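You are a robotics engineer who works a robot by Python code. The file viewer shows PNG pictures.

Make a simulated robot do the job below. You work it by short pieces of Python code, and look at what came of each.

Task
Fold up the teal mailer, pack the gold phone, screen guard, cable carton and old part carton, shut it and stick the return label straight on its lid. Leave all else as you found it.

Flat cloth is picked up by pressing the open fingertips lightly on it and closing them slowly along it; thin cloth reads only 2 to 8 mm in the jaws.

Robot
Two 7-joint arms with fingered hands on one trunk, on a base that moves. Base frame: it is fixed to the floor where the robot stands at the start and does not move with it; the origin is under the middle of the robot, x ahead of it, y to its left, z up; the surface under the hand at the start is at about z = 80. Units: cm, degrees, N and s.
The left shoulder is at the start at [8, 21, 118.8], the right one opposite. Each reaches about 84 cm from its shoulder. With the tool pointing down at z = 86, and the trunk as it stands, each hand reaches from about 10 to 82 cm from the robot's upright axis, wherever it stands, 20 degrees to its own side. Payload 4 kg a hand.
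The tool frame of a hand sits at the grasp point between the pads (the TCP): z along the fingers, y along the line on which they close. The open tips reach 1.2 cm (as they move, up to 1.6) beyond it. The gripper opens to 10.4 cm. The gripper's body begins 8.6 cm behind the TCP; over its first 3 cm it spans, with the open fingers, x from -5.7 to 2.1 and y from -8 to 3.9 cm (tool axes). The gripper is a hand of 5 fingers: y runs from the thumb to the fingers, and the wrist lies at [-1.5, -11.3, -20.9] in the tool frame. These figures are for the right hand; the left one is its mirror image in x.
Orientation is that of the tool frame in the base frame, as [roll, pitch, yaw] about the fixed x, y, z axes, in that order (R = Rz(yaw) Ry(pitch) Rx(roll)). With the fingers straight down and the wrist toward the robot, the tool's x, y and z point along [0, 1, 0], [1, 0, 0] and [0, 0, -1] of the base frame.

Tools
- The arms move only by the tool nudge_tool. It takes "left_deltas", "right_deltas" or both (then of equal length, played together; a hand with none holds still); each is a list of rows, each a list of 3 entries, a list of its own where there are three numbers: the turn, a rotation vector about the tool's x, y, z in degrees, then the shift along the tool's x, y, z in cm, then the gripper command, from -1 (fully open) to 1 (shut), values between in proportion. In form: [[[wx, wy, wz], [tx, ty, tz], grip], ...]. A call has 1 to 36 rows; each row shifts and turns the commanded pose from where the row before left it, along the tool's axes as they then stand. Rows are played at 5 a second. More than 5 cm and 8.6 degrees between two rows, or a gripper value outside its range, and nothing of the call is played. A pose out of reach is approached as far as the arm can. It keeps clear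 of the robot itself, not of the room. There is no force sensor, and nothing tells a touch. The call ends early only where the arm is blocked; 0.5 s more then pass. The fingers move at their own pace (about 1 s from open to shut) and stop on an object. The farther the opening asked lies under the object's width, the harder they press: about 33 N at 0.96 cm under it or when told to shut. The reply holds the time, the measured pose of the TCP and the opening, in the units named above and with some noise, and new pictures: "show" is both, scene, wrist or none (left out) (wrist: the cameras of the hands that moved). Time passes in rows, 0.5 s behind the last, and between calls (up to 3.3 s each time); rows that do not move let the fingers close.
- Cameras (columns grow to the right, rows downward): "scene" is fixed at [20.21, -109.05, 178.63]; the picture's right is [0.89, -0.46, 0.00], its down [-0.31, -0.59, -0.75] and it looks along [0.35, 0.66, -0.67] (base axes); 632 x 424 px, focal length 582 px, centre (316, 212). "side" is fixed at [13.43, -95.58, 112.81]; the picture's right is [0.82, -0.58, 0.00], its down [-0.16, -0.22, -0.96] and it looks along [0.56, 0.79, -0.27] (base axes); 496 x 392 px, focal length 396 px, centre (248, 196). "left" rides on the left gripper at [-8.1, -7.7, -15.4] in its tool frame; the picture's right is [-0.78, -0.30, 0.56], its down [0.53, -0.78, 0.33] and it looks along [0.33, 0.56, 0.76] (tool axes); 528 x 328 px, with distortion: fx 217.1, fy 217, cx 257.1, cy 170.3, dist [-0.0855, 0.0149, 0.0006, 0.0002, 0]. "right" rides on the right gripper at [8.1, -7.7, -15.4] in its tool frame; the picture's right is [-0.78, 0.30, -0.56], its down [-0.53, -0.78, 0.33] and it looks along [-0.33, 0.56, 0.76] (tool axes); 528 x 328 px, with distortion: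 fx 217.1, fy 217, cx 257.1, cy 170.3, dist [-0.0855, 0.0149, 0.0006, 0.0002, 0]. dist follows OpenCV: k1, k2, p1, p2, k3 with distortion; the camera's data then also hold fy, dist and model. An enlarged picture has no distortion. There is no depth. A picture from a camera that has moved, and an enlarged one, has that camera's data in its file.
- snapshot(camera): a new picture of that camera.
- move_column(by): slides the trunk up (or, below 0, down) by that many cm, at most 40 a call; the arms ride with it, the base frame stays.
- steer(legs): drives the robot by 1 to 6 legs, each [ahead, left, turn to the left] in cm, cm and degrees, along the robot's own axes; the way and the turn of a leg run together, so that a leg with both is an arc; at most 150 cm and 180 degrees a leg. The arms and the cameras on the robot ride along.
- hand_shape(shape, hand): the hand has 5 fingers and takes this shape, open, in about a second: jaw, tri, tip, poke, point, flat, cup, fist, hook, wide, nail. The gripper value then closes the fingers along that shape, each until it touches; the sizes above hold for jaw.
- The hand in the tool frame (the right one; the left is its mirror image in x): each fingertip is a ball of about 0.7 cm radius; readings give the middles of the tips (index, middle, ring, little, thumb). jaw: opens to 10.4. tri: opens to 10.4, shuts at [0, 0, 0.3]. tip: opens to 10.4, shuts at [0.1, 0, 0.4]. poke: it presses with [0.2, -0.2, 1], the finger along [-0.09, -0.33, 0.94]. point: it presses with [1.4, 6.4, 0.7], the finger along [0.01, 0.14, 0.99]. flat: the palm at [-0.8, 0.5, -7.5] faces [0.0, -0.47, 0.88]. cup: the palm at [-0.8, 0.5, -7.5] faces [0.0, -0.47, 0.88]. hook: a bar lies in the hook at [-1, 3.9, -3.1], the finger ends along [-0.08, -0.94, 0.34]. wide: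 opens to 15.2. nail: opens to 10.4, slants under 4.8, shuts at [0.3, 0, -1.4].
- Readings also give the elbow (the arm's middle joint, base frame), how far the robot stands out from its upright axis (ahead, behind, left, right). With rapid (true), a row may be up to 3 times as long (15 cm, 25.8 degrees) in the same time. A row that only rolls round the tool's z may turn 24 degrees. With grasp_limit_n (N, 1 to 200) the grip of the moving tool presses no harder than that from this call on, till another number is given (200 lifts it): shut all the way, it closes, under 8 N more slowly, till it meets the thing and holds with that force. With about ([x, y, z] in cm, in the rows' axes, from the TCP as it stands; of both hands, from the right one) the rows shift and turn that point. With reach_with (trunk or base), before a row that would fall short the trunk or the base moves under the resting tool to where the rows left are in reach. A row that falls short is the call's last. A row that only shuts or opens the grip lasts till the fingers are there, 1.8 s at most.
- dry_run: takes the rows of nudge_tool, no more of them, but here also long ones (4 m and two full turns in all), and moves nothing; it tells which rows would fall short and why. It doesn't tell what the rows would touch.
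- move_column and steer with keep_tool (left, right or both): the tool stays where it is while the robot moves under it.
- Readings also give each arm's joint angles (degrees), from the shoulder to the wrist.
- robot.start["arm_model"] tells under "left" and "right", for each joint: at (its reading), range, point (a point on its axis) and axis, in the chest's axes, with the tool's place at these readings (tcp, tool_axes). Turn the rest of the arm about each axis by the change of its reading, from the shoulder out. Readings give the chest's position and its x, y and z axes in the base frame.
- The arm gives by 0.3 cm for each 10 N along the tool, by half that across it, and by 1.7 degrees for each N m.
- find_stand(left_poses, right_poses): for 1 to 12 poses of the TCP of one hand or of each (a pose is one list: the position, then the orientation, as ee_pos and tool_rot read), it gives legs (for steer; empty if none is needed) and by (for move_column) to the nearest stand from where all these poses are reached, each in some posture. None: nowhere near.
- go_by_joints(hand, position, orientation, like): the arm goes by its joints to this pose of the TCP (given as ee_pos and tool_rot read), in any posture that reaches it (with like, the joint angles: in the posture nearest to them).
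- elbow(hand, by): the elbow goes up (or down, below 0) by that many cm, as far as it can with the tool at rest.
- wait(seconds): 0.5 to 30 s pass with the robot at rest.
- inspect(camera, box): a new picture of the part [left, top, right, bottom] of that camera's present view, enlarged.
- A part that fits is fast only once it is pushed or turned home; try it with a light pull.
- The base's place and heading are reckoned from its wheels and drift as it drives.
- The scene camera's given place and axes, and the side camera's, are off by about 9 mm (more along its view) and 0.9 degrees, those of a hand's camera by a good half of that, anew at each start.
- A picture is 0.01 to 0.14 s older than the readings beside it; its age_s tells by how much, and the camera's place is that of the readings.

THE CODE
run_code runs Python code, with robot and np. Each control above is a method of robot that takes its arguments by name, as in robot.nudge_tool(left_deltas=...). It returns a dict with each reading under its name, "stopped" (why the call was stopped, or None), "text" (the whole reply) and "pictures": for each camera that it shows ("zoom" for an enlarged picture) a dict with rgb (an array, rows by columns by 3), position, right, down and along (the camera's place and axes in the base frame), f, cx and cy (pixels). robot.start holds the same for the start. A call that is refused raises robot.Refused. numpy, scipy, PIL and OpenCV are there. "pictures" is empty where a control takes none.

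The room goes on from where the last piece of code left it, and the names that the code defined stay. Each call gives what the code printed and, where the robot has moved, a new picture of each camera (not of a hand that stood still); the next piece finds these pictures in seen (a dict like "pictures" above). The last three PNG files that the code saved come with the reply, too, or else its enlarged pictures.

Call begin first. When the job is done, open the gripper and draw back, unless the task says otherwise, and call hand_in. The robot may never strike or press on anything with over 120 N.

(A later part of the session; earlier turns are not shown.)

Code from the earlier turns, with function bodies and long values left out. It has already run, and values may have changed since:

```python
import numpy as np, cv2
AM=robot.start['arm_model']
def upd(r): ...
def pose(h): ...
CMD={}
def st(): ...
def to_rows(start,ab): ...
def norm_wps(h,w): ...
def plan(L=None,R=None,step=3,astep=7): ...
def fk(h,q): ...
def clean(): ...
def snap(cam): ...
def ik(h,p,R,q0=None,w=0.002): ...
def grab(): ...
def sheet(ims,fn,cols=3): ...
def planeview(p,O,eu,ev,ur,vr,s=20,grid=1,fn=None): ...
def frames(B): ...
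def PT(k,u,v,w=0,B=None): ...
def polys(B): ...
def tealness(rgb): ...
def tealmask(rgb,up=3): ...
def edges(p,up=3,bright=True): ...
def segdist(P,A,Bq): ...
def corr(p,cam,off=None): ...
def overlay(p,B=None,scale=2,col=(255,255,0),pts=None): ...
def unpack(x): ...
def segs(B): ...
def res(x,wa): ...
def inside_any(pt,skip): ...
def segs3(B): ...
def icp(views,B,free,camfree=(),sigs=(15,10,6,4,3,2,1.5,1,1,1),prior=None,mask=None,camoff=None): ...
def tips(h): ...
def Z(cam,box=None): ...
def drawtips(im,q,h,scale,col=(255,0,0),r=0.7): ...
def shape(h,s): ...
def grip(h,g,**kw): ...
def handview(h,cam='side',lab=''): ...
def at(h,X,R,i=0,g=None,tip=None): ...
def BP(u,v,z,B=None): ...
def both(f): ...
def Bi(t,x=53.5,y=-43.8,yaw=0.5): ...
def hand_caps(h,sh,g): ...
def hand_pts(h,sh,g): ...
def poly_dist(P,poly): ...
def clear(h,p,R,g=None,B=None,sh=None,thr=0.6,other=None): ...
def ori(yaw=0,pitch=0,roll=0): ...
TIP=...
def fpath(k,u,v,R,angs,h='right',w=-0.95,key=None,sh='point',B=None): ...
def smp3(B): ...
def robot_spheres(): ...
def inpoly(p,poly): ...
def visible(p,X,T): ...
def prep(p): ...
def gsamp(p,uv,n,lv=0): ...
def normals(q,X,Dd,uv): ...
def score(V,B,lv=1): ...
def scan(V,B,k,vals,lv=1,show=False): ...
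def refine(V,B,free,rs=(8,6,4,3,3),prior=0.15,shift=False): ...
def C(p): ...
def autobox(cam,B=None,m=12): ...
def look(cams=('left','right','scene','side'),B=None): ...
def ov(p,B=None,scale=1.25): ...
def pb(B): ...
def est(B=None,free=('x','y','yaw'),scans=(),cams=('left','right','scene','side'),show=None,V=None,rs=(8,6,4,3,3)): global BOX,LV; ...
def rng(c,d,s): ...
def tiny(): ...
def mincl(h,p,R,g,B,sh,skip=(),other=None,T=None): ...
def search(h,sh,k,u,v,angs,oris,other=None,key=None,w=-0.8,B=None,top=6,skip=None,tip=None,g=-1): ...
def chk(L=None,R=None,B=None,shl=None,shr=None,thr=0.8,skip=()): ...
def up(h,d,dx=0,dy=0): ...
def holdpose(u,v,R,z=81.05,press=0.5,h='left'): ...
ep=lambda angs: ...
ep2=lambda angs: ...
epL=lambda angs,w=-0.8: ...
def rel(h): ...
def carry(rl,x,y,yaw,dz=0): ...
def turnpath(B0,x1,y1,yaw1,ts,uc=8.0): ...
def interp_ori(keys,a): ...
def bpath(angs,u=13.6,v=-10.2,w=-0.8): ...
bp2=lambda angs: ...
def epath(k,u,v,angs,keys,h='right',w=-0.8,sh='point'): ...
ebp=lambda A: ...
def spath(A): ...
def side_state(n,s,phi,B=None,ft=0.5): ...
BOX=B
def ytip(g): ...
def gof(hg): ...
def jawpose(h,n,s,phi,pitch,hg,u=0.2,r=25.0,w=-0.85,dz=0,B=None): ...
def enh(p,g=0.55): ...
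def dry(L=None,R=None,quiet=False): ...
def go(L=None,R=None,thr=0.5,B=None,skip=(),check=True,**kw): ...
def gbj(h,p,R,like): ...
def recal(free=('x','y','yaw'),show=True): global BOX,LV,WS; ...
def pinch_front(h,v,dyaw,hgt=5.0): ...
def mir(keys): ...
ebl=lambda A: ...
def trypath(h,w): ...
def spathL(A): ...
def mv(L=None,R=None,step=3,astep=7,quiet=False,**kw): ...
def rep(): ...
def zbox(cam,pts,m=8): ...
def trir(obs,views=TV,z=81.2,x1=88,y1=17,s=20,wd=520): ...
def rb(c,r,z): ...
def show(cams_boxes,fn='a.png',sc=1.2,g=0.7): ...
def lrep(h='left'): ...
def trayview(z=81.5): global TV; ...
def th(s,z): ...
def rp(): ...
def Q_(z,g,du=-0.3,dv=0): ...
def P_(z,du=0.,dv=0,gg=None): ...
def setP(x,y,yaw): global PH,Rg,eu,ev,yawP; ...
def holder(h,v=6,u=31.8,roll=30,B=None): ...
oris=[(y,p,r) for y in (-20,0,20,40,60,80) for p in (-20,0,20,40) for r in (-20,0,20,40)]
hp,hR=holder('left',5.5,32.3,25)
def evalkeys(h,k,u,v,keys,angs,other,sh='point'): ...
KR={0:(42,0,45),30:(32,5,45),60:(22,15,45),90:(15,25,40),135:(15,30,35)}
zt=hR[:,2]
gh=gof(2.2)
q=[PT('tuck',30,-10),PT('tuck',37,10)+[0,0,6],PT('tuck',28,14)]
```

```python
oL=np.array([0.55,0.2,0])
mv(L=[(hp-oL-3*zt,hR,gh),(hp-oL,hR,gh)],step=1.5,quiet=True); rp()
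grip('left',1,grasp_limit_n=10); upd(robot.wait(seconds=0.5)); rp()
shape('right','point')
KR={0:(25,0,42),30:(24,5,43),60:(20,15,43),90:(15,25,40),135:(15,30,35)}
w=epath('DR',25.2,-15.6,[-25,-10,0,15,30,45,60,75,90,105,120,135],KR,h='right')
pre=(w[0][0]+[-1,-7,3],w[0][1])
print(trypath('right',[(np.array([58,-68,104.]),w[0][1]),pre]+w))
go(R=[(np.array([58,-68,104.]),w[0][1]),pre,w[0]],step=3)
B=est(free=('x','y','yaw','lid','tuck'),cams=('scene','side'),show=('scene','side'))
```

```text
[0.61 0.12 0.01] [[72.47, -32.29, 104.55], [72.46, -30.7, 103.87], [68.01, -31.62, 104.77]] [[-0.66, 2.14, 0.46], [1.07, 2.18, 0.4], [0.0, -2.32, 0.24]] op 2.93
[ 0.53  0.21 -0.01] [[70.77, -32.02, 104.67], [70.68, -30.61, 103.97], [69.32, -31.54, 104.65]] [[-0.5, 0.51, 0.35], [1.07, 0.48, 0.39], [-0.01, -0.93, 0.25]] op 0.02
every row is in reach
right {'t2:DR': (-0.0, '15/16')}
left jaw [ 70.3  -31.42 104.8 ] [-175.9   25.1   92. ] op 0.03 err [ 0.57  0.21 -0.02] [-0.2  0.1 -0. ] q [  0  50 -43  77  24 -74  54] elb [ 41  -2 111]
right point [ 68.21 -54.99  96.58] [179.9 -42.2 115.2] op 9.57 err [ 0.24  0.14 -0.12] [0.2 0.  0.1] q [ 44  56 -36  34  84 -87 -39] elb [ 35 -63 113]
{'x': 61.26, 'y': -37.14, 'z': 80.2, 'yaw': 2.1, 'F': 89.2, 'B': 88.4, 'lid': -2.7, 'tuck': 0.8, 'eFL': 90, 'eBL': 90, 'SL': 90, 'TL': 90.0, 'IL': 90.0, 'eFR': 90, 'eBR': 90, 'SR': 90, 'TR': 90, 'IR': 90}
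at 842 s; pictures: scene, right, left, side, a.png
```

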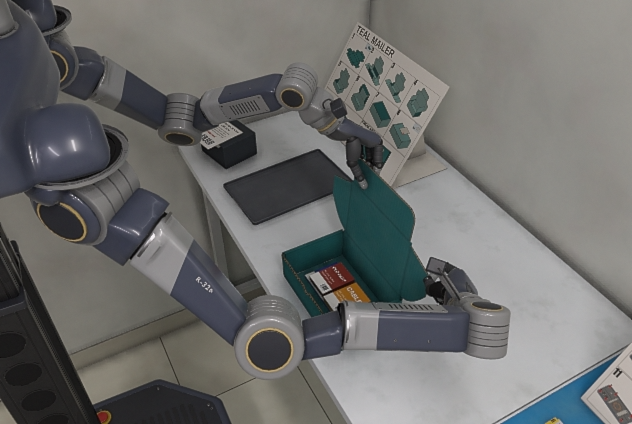

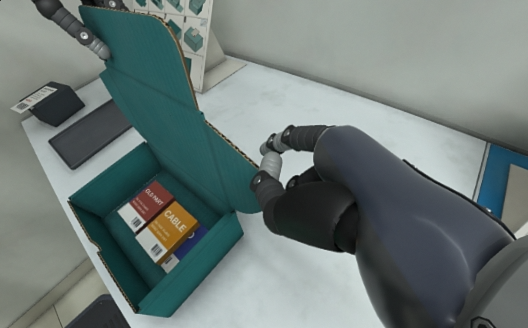

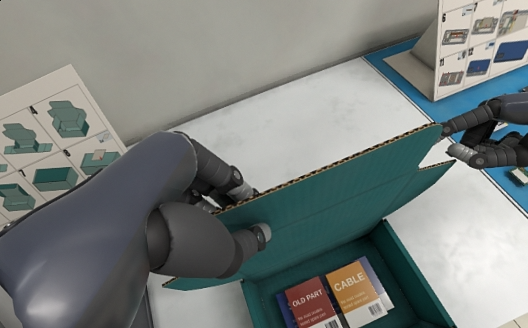

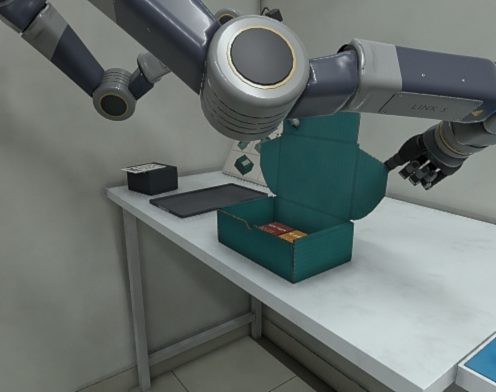

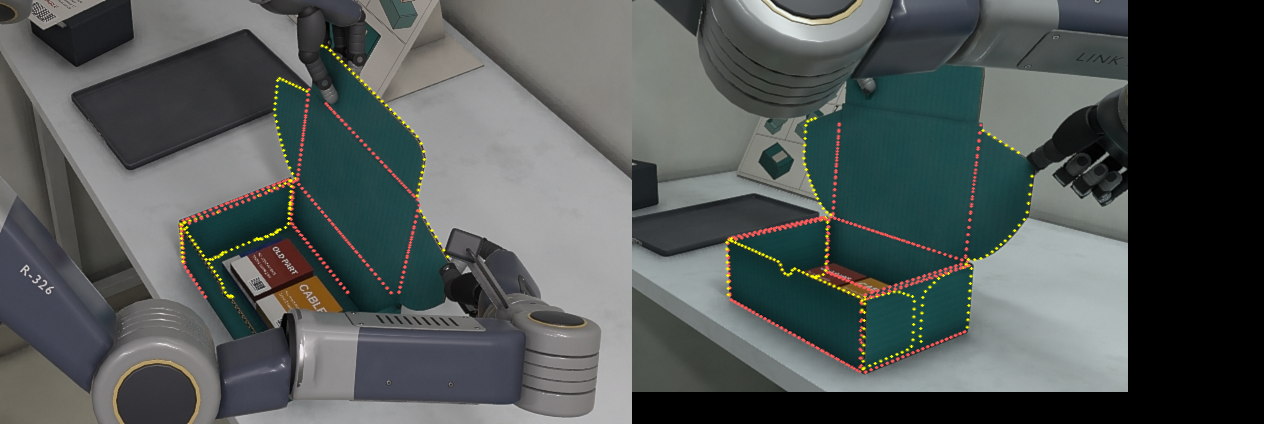

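```python
oR=np.array([0.25,0.12,-0.05])
def dpath(k,angs,h,keys,off,u=25.2,v=15.8): 
    return [(w[0]-off,w[1]) for w in epath(k,u,v*(1 if k=='DL' else -1),angs,keys,h=h)]
mv(R=dpath('DR',[-20,-10,0,15,30,45,60,75,85],'right',KR,oR),step=0.8,quiet=True); st()
B=est(dict(BOX,DR=85),free=('x','y','yaw','lid','tuck','DR'),cams=('scene','side','right','left'),show=('scene','side','right','left'))
```

```text
left jaw [ 70.26 -31.37 104.8 ] [-175.8   25.1   91.5] op 0.0 err [ 0.53  0.26 -0.02] [-0.2  0.2 -0.6] q [  0  50 -43  77  25 -74  54] elb [ 41  -2 111]
right point [ 60.92 -51.52  95.16] [150.4 -36.8 124.1] op 9.57 err [ 0.47 -0.05  0.08] [ 0.2  0.1 -0.4] q [ 62  22 -31  70  83 -82 -49] elb [ 23 -55 103]
{'x': 61.07, 'y': -36.39, 'z': 80.2, 'yaw': 0.7, 'F': 89.2, 'B': 88.4, 'lid': -7.4, 'tuck': 14.2, 'eFL': 90, 'eBL': 90, 'SL': 90, 'TL': 90.0, 'IL': 90.0, 'eFR': 90, 'eBR': 90, 'SR': 90, 'TR': 90, 'IR': 90, 'DR': 81.5}
at 846 s; pictures: scene, right, side, a.png
```

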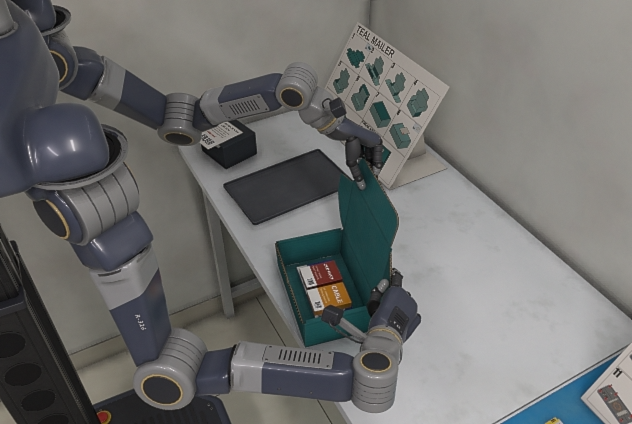

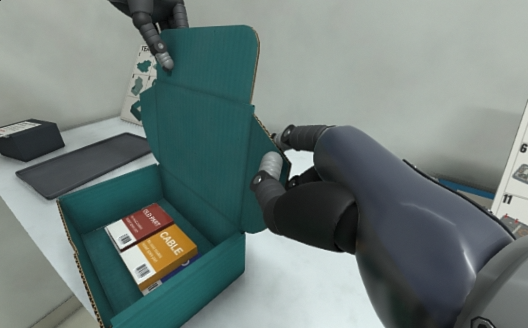

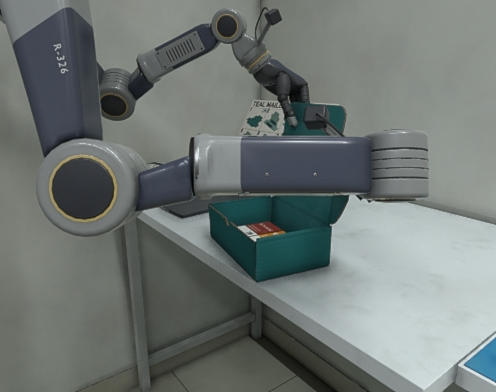

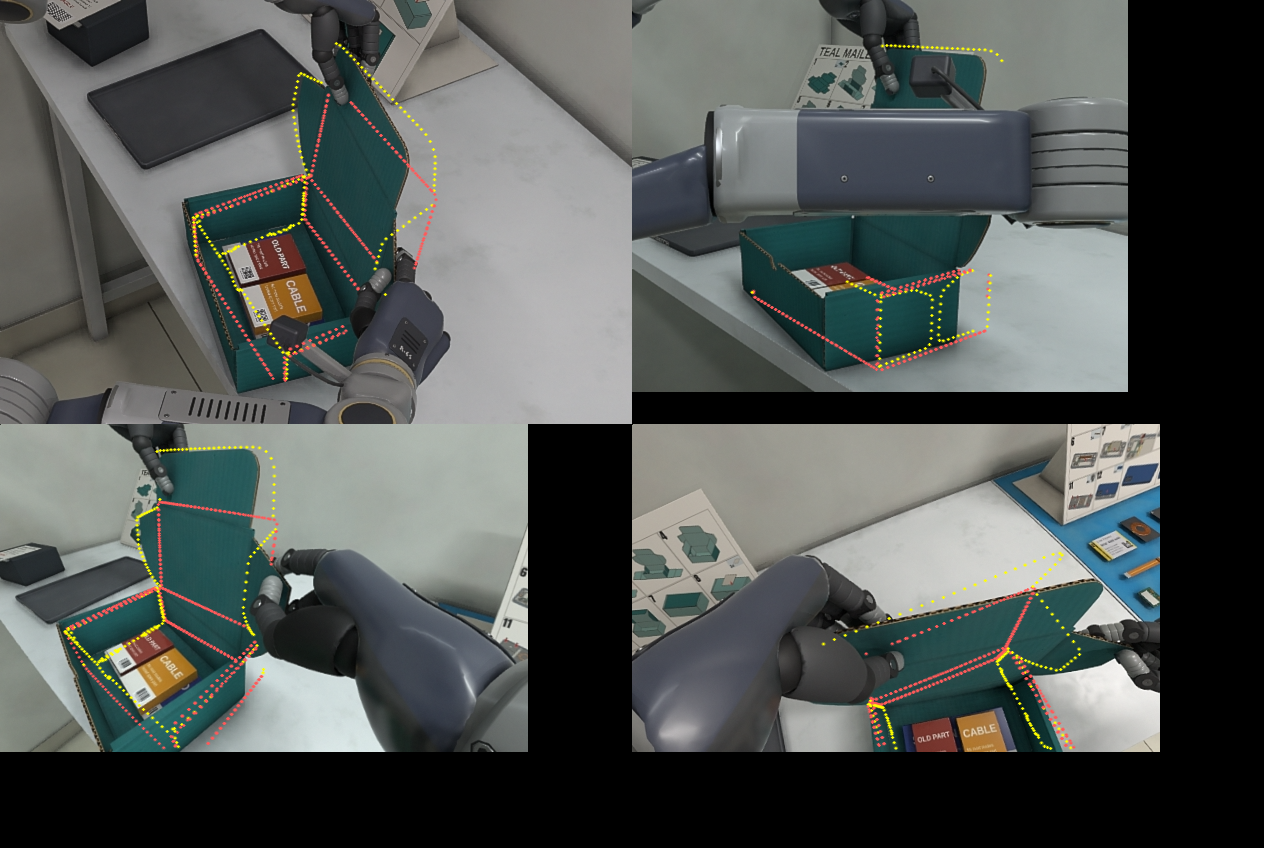

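```python
B0=dict(BOX,x=59.0,y=-35.5,yaw=-12,lid=0,tuck=0,DR=35)
B=est(B0,free=('x','y','yaw','lid','tuck','DR'),scans=(('yaw',rng(-12,6,1)),('x',rng(59,2,0.3)),('y',rng(-35.5,2,0.3)),('yaw',rng(-12,6,1)),('lid',rng(0,10,1.5)),('DR',rng(40,35,4))),V=LV,show=('scene','side','right','left'))
```

```text
{'x': 58.77, 'y': -34.84, 'z': 80.2, 'yaw': -9.9, 'F': 89.2, 'B': 88.4, 'lid': -6.1, 'tuck': -3.0, 'eFL': 90, 'eBL': 90, 'SL': 90, 'TL': 90.0, 'IL': 90.0, 'eFR': 90, 'eBR': 90, 'SR': 90, 'TR': 90, 'IR': 90, 'DR': 18.2}
at 846 s; pictures: a.png
```

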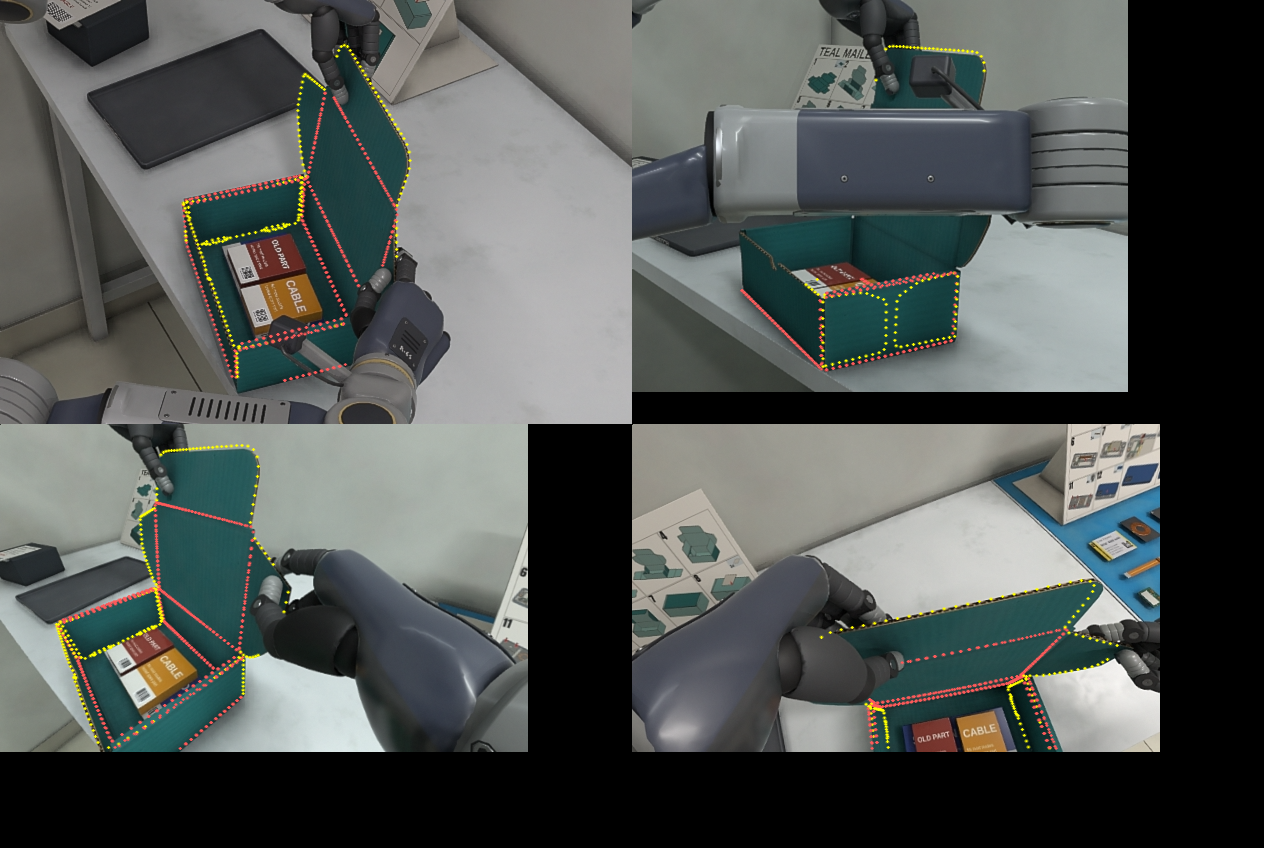

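```python
p0,R0=CMD['right']
mv(R=[(p0+[2.2,-0.8,0],R0),(p0+[2.5,-8,1],R0)],step=1.0,quiet=True)
B=est(dict(BOX,DR=0),free=('x','y','yaw','lid','tuck','DR'),cams=('scene','side','left'))
Rq=ori(20,25,20); tp=TIP['point','right']
X0=PT('F',-7.6-4.0,-10.3,-0.8); print(X0)
w=[(np.array([56,-62,98.]),Rq),at('right',X0+[-2.5,-2,9],Rq,tip=tp),at('right',X0+[-1.2,0,0],Rq,tip=tp)]
w2=[at('right',X0+[4.5,-2.5,0],Rq,tip=tp)]
print(trypath('right',w+w2)); chk(R=w); print(ik('right',*w[-1][:2]), fk('right',ik('right',*w[-1][:2])[0])[2].round(0))
tiny()
```

```text
{'x': 58.72, 'y': -35.34, 'z': 80.2, 'yaw': -6.1, 'F': 89.2, 'B': 88.4, 'lid': -6.3, 'tuck': -9.0, 'eFL': 90, 'eBL': 90, 'SL': 90, 'TL': 90.0, 'IL': 90.0, 'eFR': 90, 'eBR': 90, 'SR': 90, 'TR': 90, 'IR': 90, 'DR': 4.0}
[ 49.34 -44.56  84.14]
every row is in reach
right clear
(array([ 65.08, -14.74,  -2.95,  84.44,  63.12, -89.61, -92.26]), np.float64(0.0010282150031736303)) [[ 20. -45. 138.]
 [ 20. -45. 131.]
 [ 19. -43. 122.]
 [ 16. -37. 103.]
 [ 20. -45. 101.]
 [ 29. -62.  94.]
 [ 34. -58.  91.]]
at 848 s; pictures: scene, right, side, a.png
```

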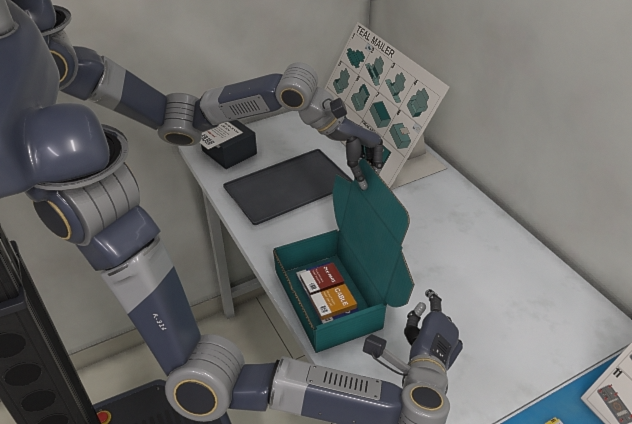

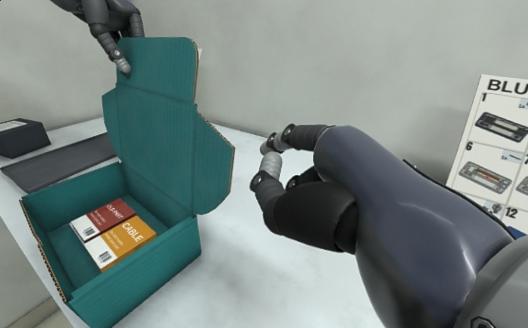

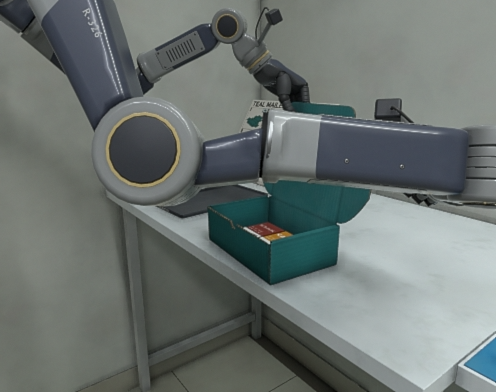

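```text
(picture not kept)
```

```python
grip('left',gh); 
p0,R0=CMD['left']
mv(L=[(p0-8*R0[:,2],R0,gh),(np.array([58,-27,110.]),ori(0,0,-10),gh)],step=2.5,quiet=True)
B=est(dict(BOX,DR=0,lid=-2,tuck=0),free=('x','y','yaw','lid','tuck','DR','DL'),cams=('scene','side','left','right'),show=('scene','side','right','left'))
```

```text
{'x': 59.09, 'y': -35.91, 'z': 80.2, 'yaw': -5.3, 'F': 89.2, 'B': 88.4, 'lid': -3.4, 'tuck': -6.2, 'eFL': 90, 'eBL': 90, 'SL': 90, 'TL': 90.0, 'IL': 90.0, 'DL': 2.4, 'eFR': 90, 'eBR': 90, 'SR': 90, 'TR': 90, 'IR': 90, 'DR': -9.7}
at 852 s; pictures: scene, left, side, a.png
```

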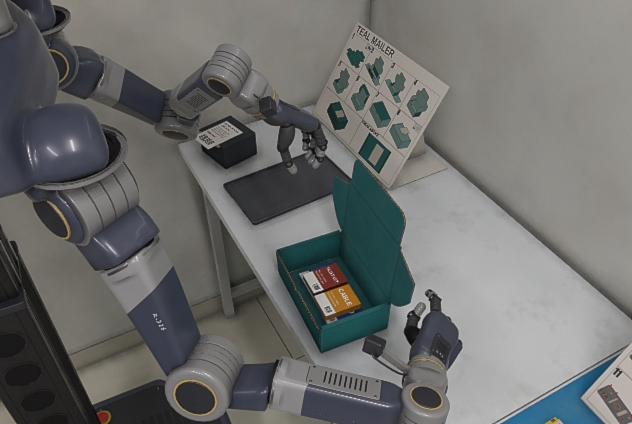

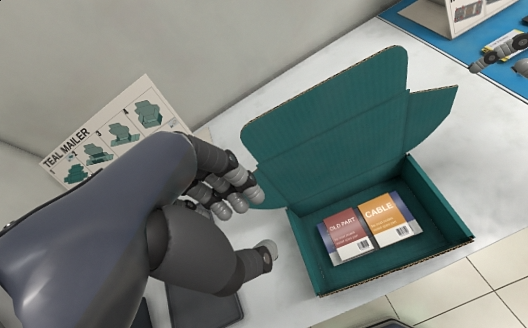

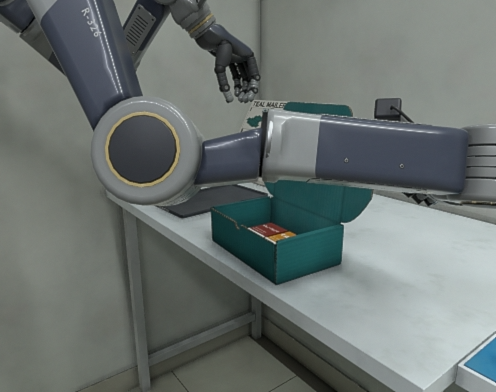

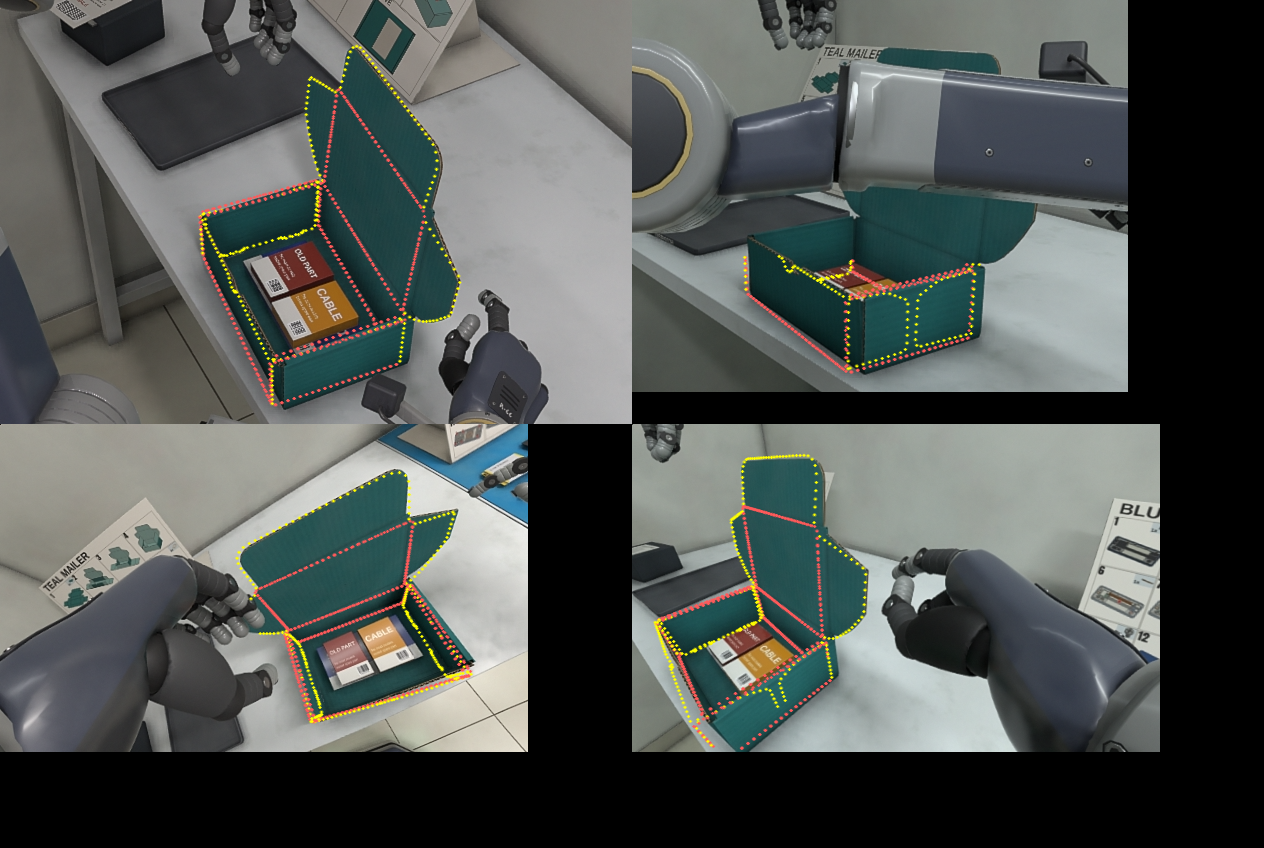

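```python
def fit(B=None,V=None,keys=(),show=('scene','side','right','left'),cams=('scene','side','left','right'),d=2,dy=5,extra=()):
    B=dict(B or BOX); V=V or look(cams,B)
    best=None
    for dx in (-d/2,0,d/2):
        for dyw in (-dy/2,0,dy/2):
            b=dict(B,x=B['x']+dx,yaw=B['yaw']+dyw)
            b=scan(V,b,'y',rng(b['y'],d,0.4))
            b=refine(V,b,['x','y','yaw'],rs=(6,4,3)); s=score(V,b,1)
            if best is None or s>best[0]: best=(s,b)
    b=best[1]
    return est(b,free=('x','y','yaw')+tuple(k for k,_ in keys)+tuple(extra),scans=[(k,rng(b[k],dd,max(1,dd/10))) for k,dd in keys],V=V,show=show,rs=(5,4,3,3))
B=fit(dict(BOX,x=60,y=-36.3,yaw=-4,lid=-2,tuck=0,DR=0,DL=0),V=LV,keys=(('lid',6),('tuck',8),('DR',10),('DL',10)))
```

```text
{'x': 59.52, 'y': -36.51, 'z': 80.2, 'yaw': -2.4, 'F': 89.2, 'B': 88.4, 'lid': -3.7, 'tuck': -1.7, 'eFL': 90, 'eBL': 90, 'SL': 90, 'TL': 90.0, 'IL': 90.0, 'DL': -0.1, 'eFR': 90, 'eBR': 90, 'SR': 90, 'TR': 90, 'IR': 90, 'DR': 3.0}
at 852 s; pictures: a.png
```

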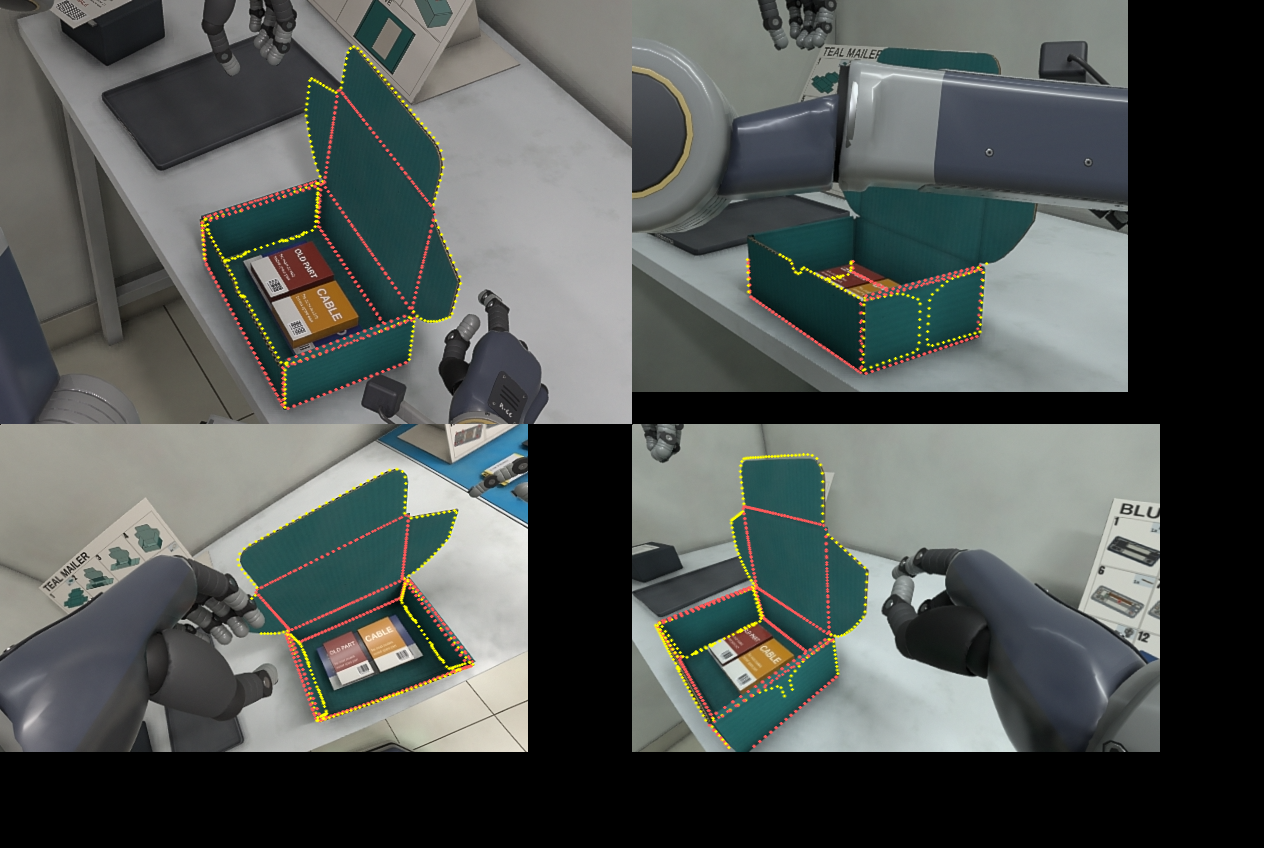

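```python
def holder(h,v,u=30.9,roll=8,dyaw=3,B=None):
    B=B or BOX; s=1 if h=='left' else -1
    lean=B['B']+B['lid']+B['tuck']/2-90
    R=ori(B['yaw']+s*dyaw,lean,-s*roll)
    return PT('tuck',u,s*v,0,B)-R@np.array([0,-0.05,0.3]),R
hp,hR=holder('left',-6); zt=hR[:,2]
print(hp.round(1),clear('left',hp,hR,0.93,sh='jaw',thr=0.8))
evalkeys('right','DR',26,-15.9,KR,[-15,0,30,60,90,110,135],(hp,hR,0.93,'jaw'))
print(trypath('left',[(hp-10*zt+[-5,5,0],hR,gh),(hp-10*zt,hR,gh),(hp,hR,gh)]),ik('left',hp,hR))
tiny()
```

```text
[ 68.5 -42.8 103.4] {'i2:lid': 0.3, 'm2:lid': 0.1, 't2:lid': 0.5, 'r2:lid': 0.1, 'i2:tuck': -0.1, 'm1:tuck': 0.2, 'i1:tuck': 0.3, 'm0:tuck': 0.7, 'm2:tuck': -0.2, 'l1:tuck': -0.0, 'r1:tuck': 0.1, 't2:tuck': 0.1, 'l0:tuck': 0.5, 'r0:tuck': 0.6, 'l2:tuck': -0.4, 'r2:tuck': -0.3}
-15 [ 64.9 -55.8  97.4] {'i2:DR': -0.6, 'i1:DR': -0.7, 'i0:DR': 1.2} [ 50.  50. -37.  46.  81. -90. -35.]
0 [ 63.6 -56.1  97.6] {'i2:DR': -0.4, 'i1:DR': -0.5} [ 53.  48. -37.  49.  81. -92. -34.]
30 [ 61.  -55.6  97.3] {'i2:DR': -0.2, 'i1:DR': 0.0} [ 58.  41. -36.  57.  81. -93. -36.]
60 [ 58.9 -53.5  96.5] {'i2:DR': -0.2, 'i1:DR': 0.4} [ 63.  29. -33.  68.  82. -90. -41.]
90 [ 58.2 -50.5  95.8] {'i2:DR': -0.1, 'i1:DR': 0.7} [ 66.  15. -29.  78.  80. -85. -49.]
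110 [ 58.4 -48.7  95.6] {'i2:DR': -0.2, 'i1:DR': 0.9} [ 65.  11. -29.  82.  79. -82. -51.]
135 [ 59.5 -46.7  95.4] {'i2:DR': -0.1, 'i1:DR': 0.9} [ 63.   8. -29.  84.  79. -77. -54.]
every row is in reach (array([-24.81,  67.16, -47.95,  47.54,  20.63, -79.12,  61.92]), np.float64(0.0016822041020644206))
at 852 s; pictures: scene, side, a.png
```

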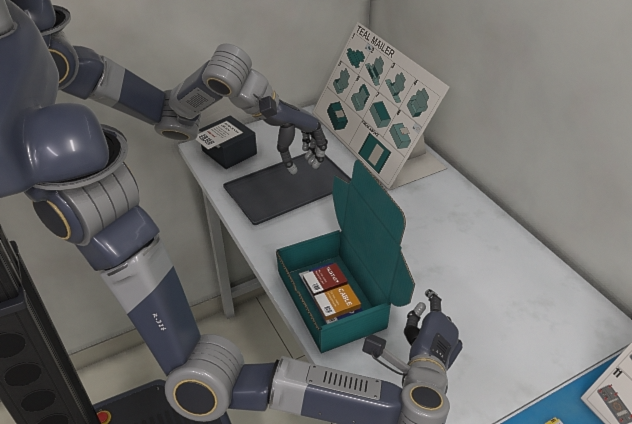

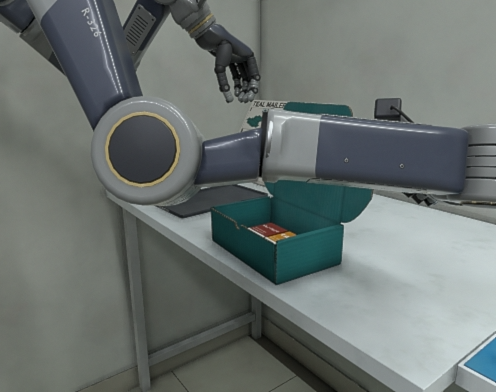

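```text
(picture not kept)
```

```python
oL=np.array([0.55,0.2,0])
go(L=[(hp-10.5*zt+[-4,6,0],hR,gh),(hp-9*zt-oL,hR,gh)],step=3,quiet=True); rp()
oL=pose('left')[0]-CMD['left'][0]; oL[2]=0
mv(L=[(hp-oL,hR,gh)],step=1.5,quiet=True); rp()
q=[PT('tuck',26,-16),PT('tuck',37,4)+[0,0,6],PT('tuck',26,4)]
sheet([enh(zbox('scene',q),0.7),enh(Z('right'),0.7),enh(Z('left'),0.7)],'a.png',3)
```

```text
left clear
[0.53 0.17 0.19] [[71.48, -42.18, 112.04], [71.58, -40.5, 111.76], [67.14, -41.64, 112.37]] [[-0.62, 2.06, 0.29], [1.08, 2.21, 0.32], [-0.01, -2.29, 0.36]] op 3.05
[0.62 0.22 0.04] [[70.64, -43.36, 103.03], [70.74, -41.68, 102.75], [66.3, -42.82, 103.36]] [[-0.62, 2.06, 0.29], [1.08, 2.21, 0.32], [-0.01, -2.29, 0.36]] op 3.05
at 856 s; pictures: scene, left, side, a.png
```

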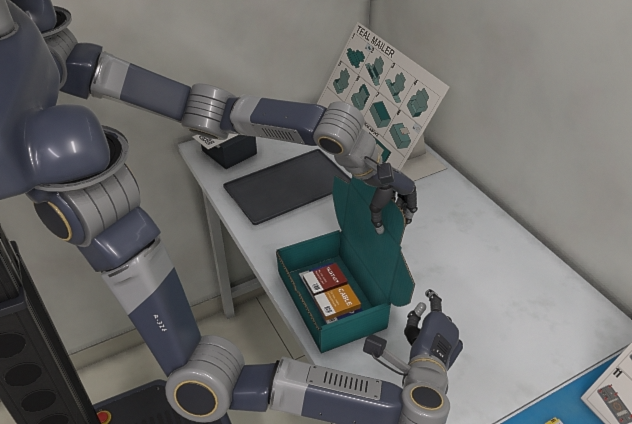

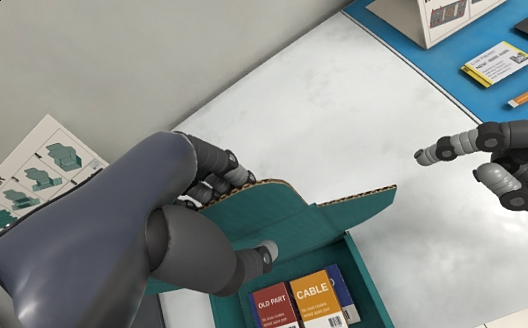

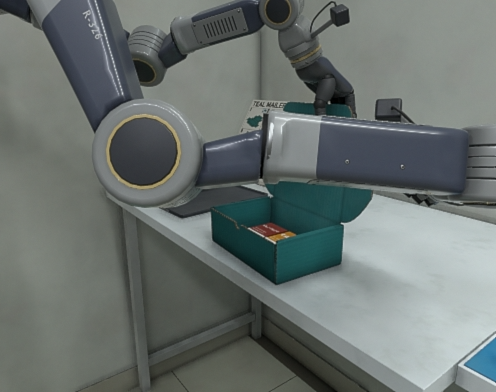

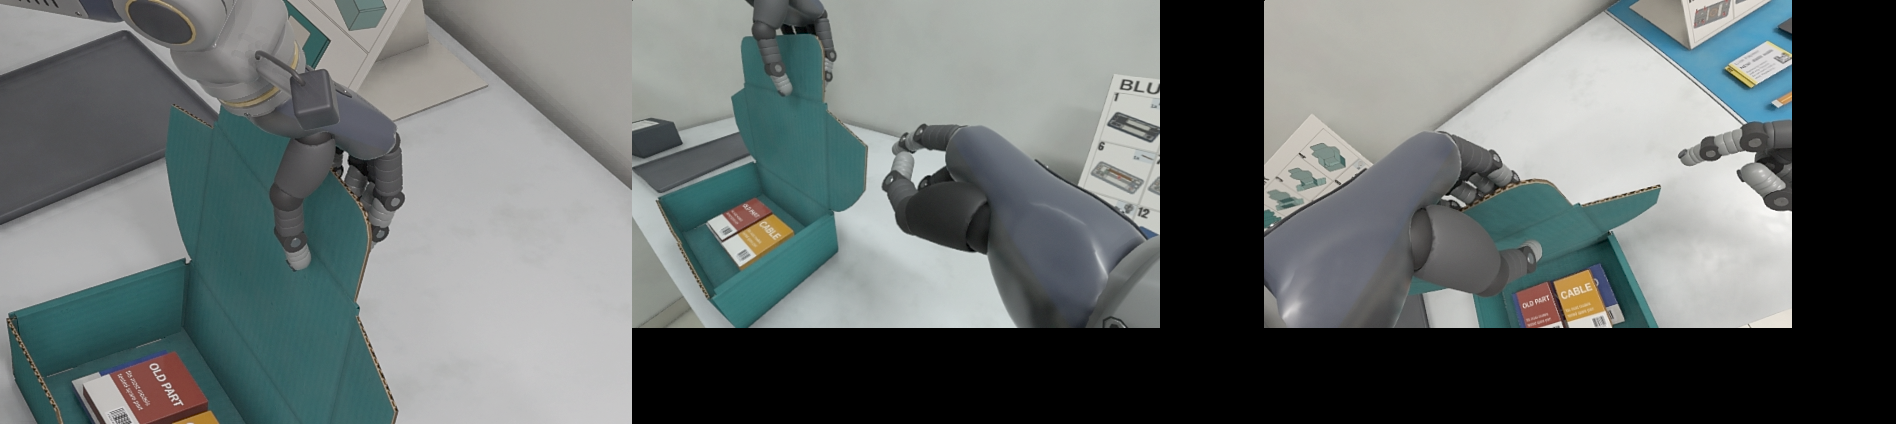

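```python
mv(L=[(hp-oL+0.8*zt,hR,gh)],step=0.8,quiet=True)
grip('left',1,grasp_limit_n=25); upd(robot.wait(seconds=0.5)); rp()
mv(L=[(hp-oL+1.2*zt,hR,1)],step=0.2,quiet=True); rp()
B=fit(keys=(('lid',4),('tuck',6)),show=None,d=1,dy=3)
w=dpath('DR',[-22,-10,0,15,30,45],'right',KR,oR,u=26,v=15.9)
go(R=[(w[0][0]+[0,-5,0],w[0][1]),w[0]],step=2,quiet=True,check=False)
mv(R=w[1:],step=0.8,quiet=True); st()
B=fit(dict(BOX,DR=42),keys=(('lid',4),('tuck',6),('DR',20)),d=1,dy=3)
```

```text
[0.73 0.08 0.06] [[68.93, -43.76, 102.55], [68.93, -41.82, 102.17], [67.7, -43.09, 102.59]] [[-0.76, 0.3, 0.22], [1.21, 0.35, 0.32], [-0.07, -0.92, 0.21]] op 0.13
[0.81 0.02 0.36] [[68.97, -43.88, 102.46], [68.89, -42.13, 101.96], [67.73, -43.19, 102.53]] [[-0.76, 0.3, 0.22], [1.04, 0.28, 0.47], [-0.06, -0.94, 0.18]] op 0.0
{'x': 59.53, 'y': -36.5, 'z': 80.2, 'yaw': -2.0, 'F': 89.2, 'B': 88.4, 'lid': -2.9, 'tuck': -3.0, 'eFL': 90, 'eBL': 90, 'SL': 90, 'TL': 90.0, 'IL': 90.0, 'DL': -0.1, 'eFR': 90, 'eBR': 90, 'SR': 90, 'TR': 90, 'IR': 90, 'DR': 3.0}
left jaw [ 68.46 -43.16 102.67] [-173.8    8.2   90.9] op 0.0 err [ 0.59 -0.04  0.43] [-0.2 -0.1 -0.5] q [-25  66 -48  46  20 -77  62] elb [ 44 -14 118]
right point [ 59.98 -54.65  96.89] [166.5 -41.8 121. ] op 0.02 err [ 0.44  0.11 -0.04] [-0.4 -0.2 -0.2] q [ 61  35 -35  63  82 -91 -38] elb [ 26 -60 106]
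{'x': 59.07, 'y': -36.96, 'z': 80.2, 'yaw': 0.2, 'F': 89.2, 'B': 88.4, 'lid': -2.6, 'tuck': -2.8, 'eFL': 90, 'eBL': 90, 'SL': 90, 'TL': 90.0, 'IL': 90.0, 'DL': -0.1, 'eFR': 90, 'eBR': 90, 'SR': 90, 'TR': 90, 'IR': 90, 'DR': 41.1}
at 864 s; pictures: scene, right, left, side, a.png
```

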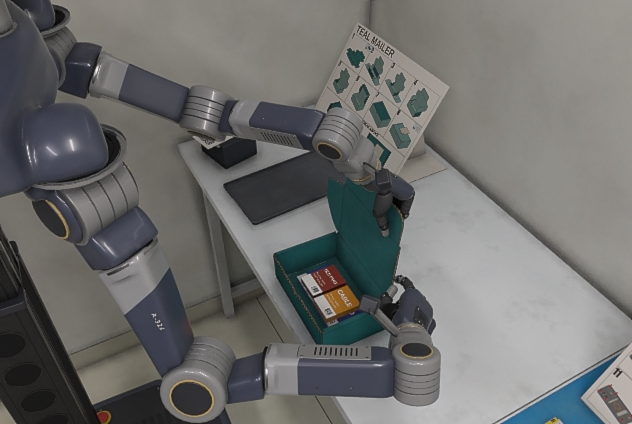

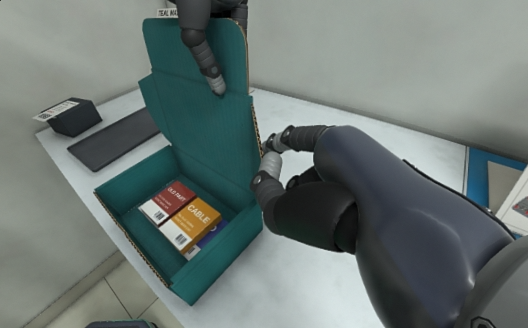

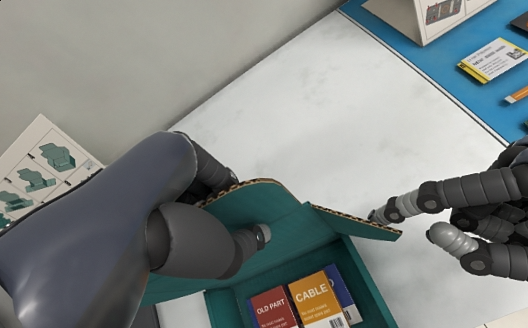

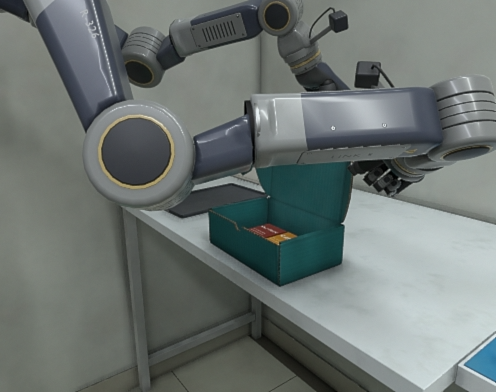

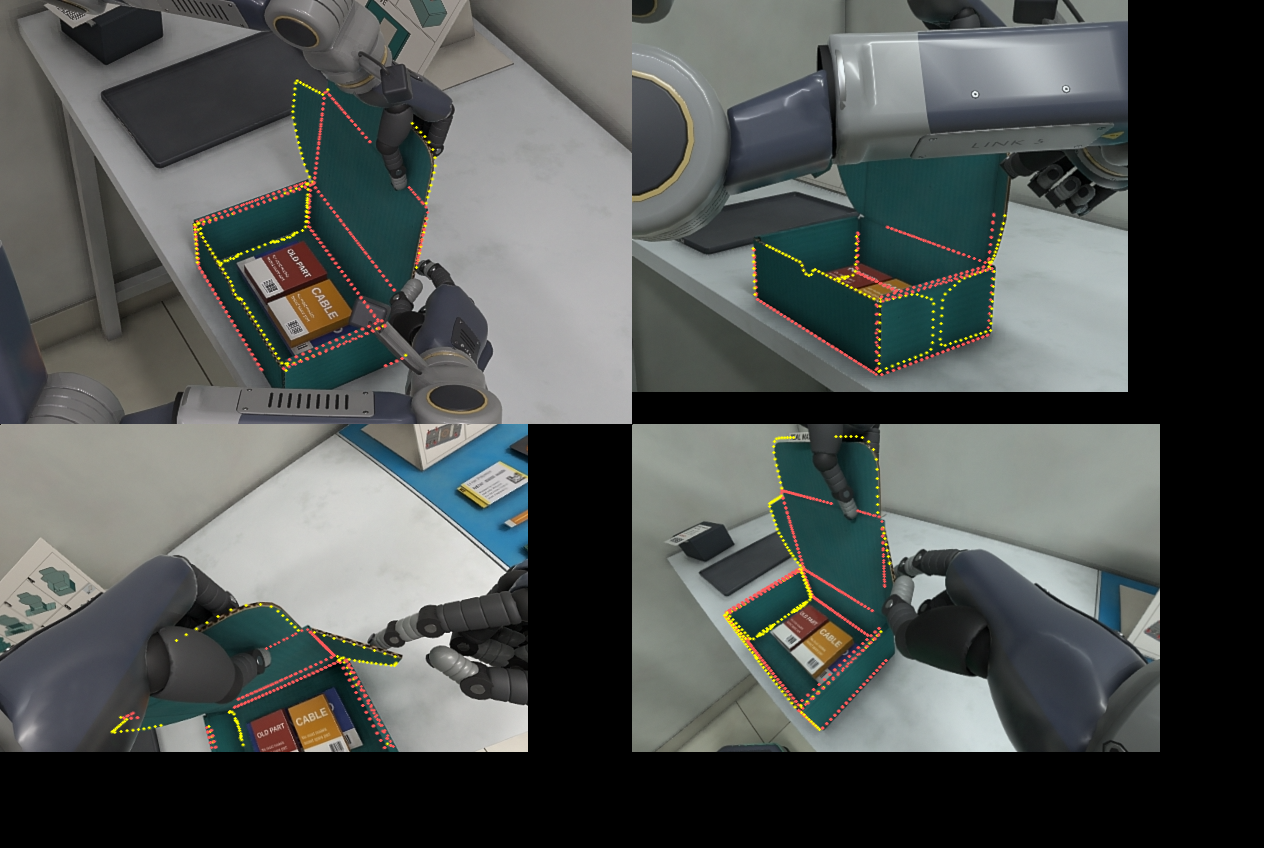

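```python
oR=np.array([0.42,0.1,0.])
mv(R=dpath('DR',[55,70,85,100,110,120],'right',KR,oR,u=26,v=15.9),step=0.8,quiet=True); st()
B=fit(dict(BOX,DR=117),keys=(('lid',4),('tuck',6),('DR',20)),d=1,dy=3)
```

```text
left jaw [ 68.44 -43.13 102.67] [-173.8    8.    91. ] op 0.0 err [ 0.57 -0.01  0.43] [-0.  -0.1 -0.4] q [-26  67 -48  46  20 -77  62] elb [ 44 -14 118]
right point [ 58.24 -48.31  95.49] [146.1 -31.6 124.6] op 9.61 err [ 0.23 -0.1   0.04] [-0.1 -0.1  0.1] q [ 69  11 -34  83  80 -80 -53] elb [ 19 -50 101]
{'x': 59.22, 'y': -36.82, 'z': 80.2, 'yaw': 0.4, 'F': 89.2, 'B': 88.4, 'lid': -2.6, 'tuck': -5.4, 'eFL': 90, 'eBL': 90, 'SL': 90, 'TL': 90.0, 'IL': 90.0, 'DL': -0.1, 'eFR': 90, 'eBR': 90, 'SR': 90, 'TR': 90, 'IR': 90, 'DR': 117.6}
at 867 s; pictures: scene, right, side, a.png
```

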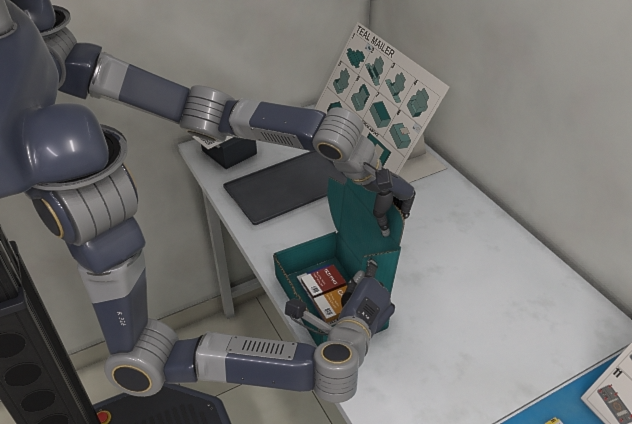

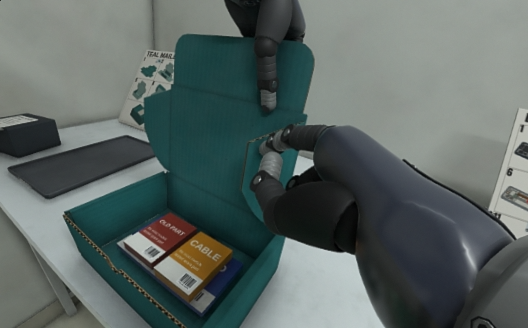

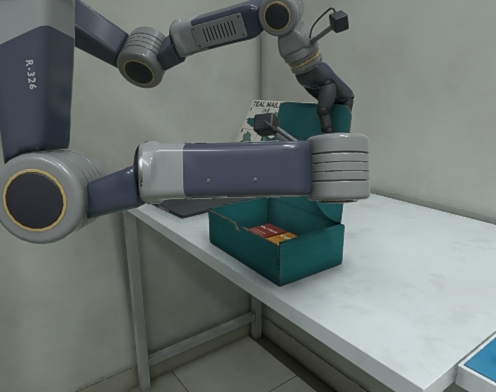

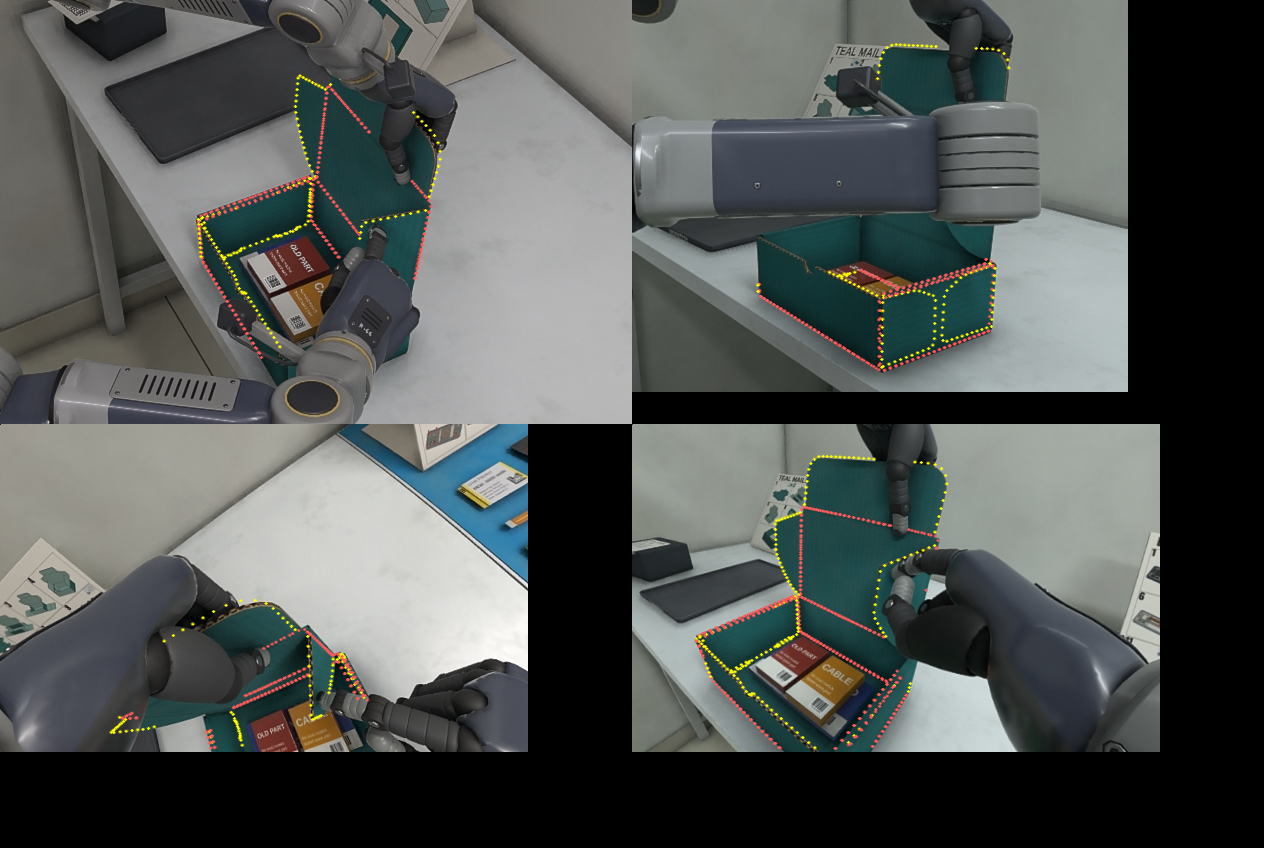

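```python
w=dpath('DR',[105,90,75,60],'right',KR,oR,u=26,v=15.9)
mv(R=w+[(w[-1][0]+[0,-2,0],w[-1][1])],step=1.0,quiet=True)
B=fit(dict(BOX,DR=80),keys=(('lid',4),('tuck',6),('DR',20)),d=1,dy=3)
```

```text
{'x': 59.04, 'y': -36.83, 'z': 80.2, 'yaw': 0.2, 'F': 89.2, 'B': 88.4, 'lid': -2.8, 'tuck': -2.7, 'eFL': 90, 'eBL': 90, 'SL': 90, 'TL': 90.0, 'IL': 90.0, 'DL': -0.1, 'eFR': 90, 'eBR': 90, 'SR': 90, 'TR': 90, 'IR': 90, 'DR': 75.2}
at 870 s; pictures: scene, right, side, a.png
```

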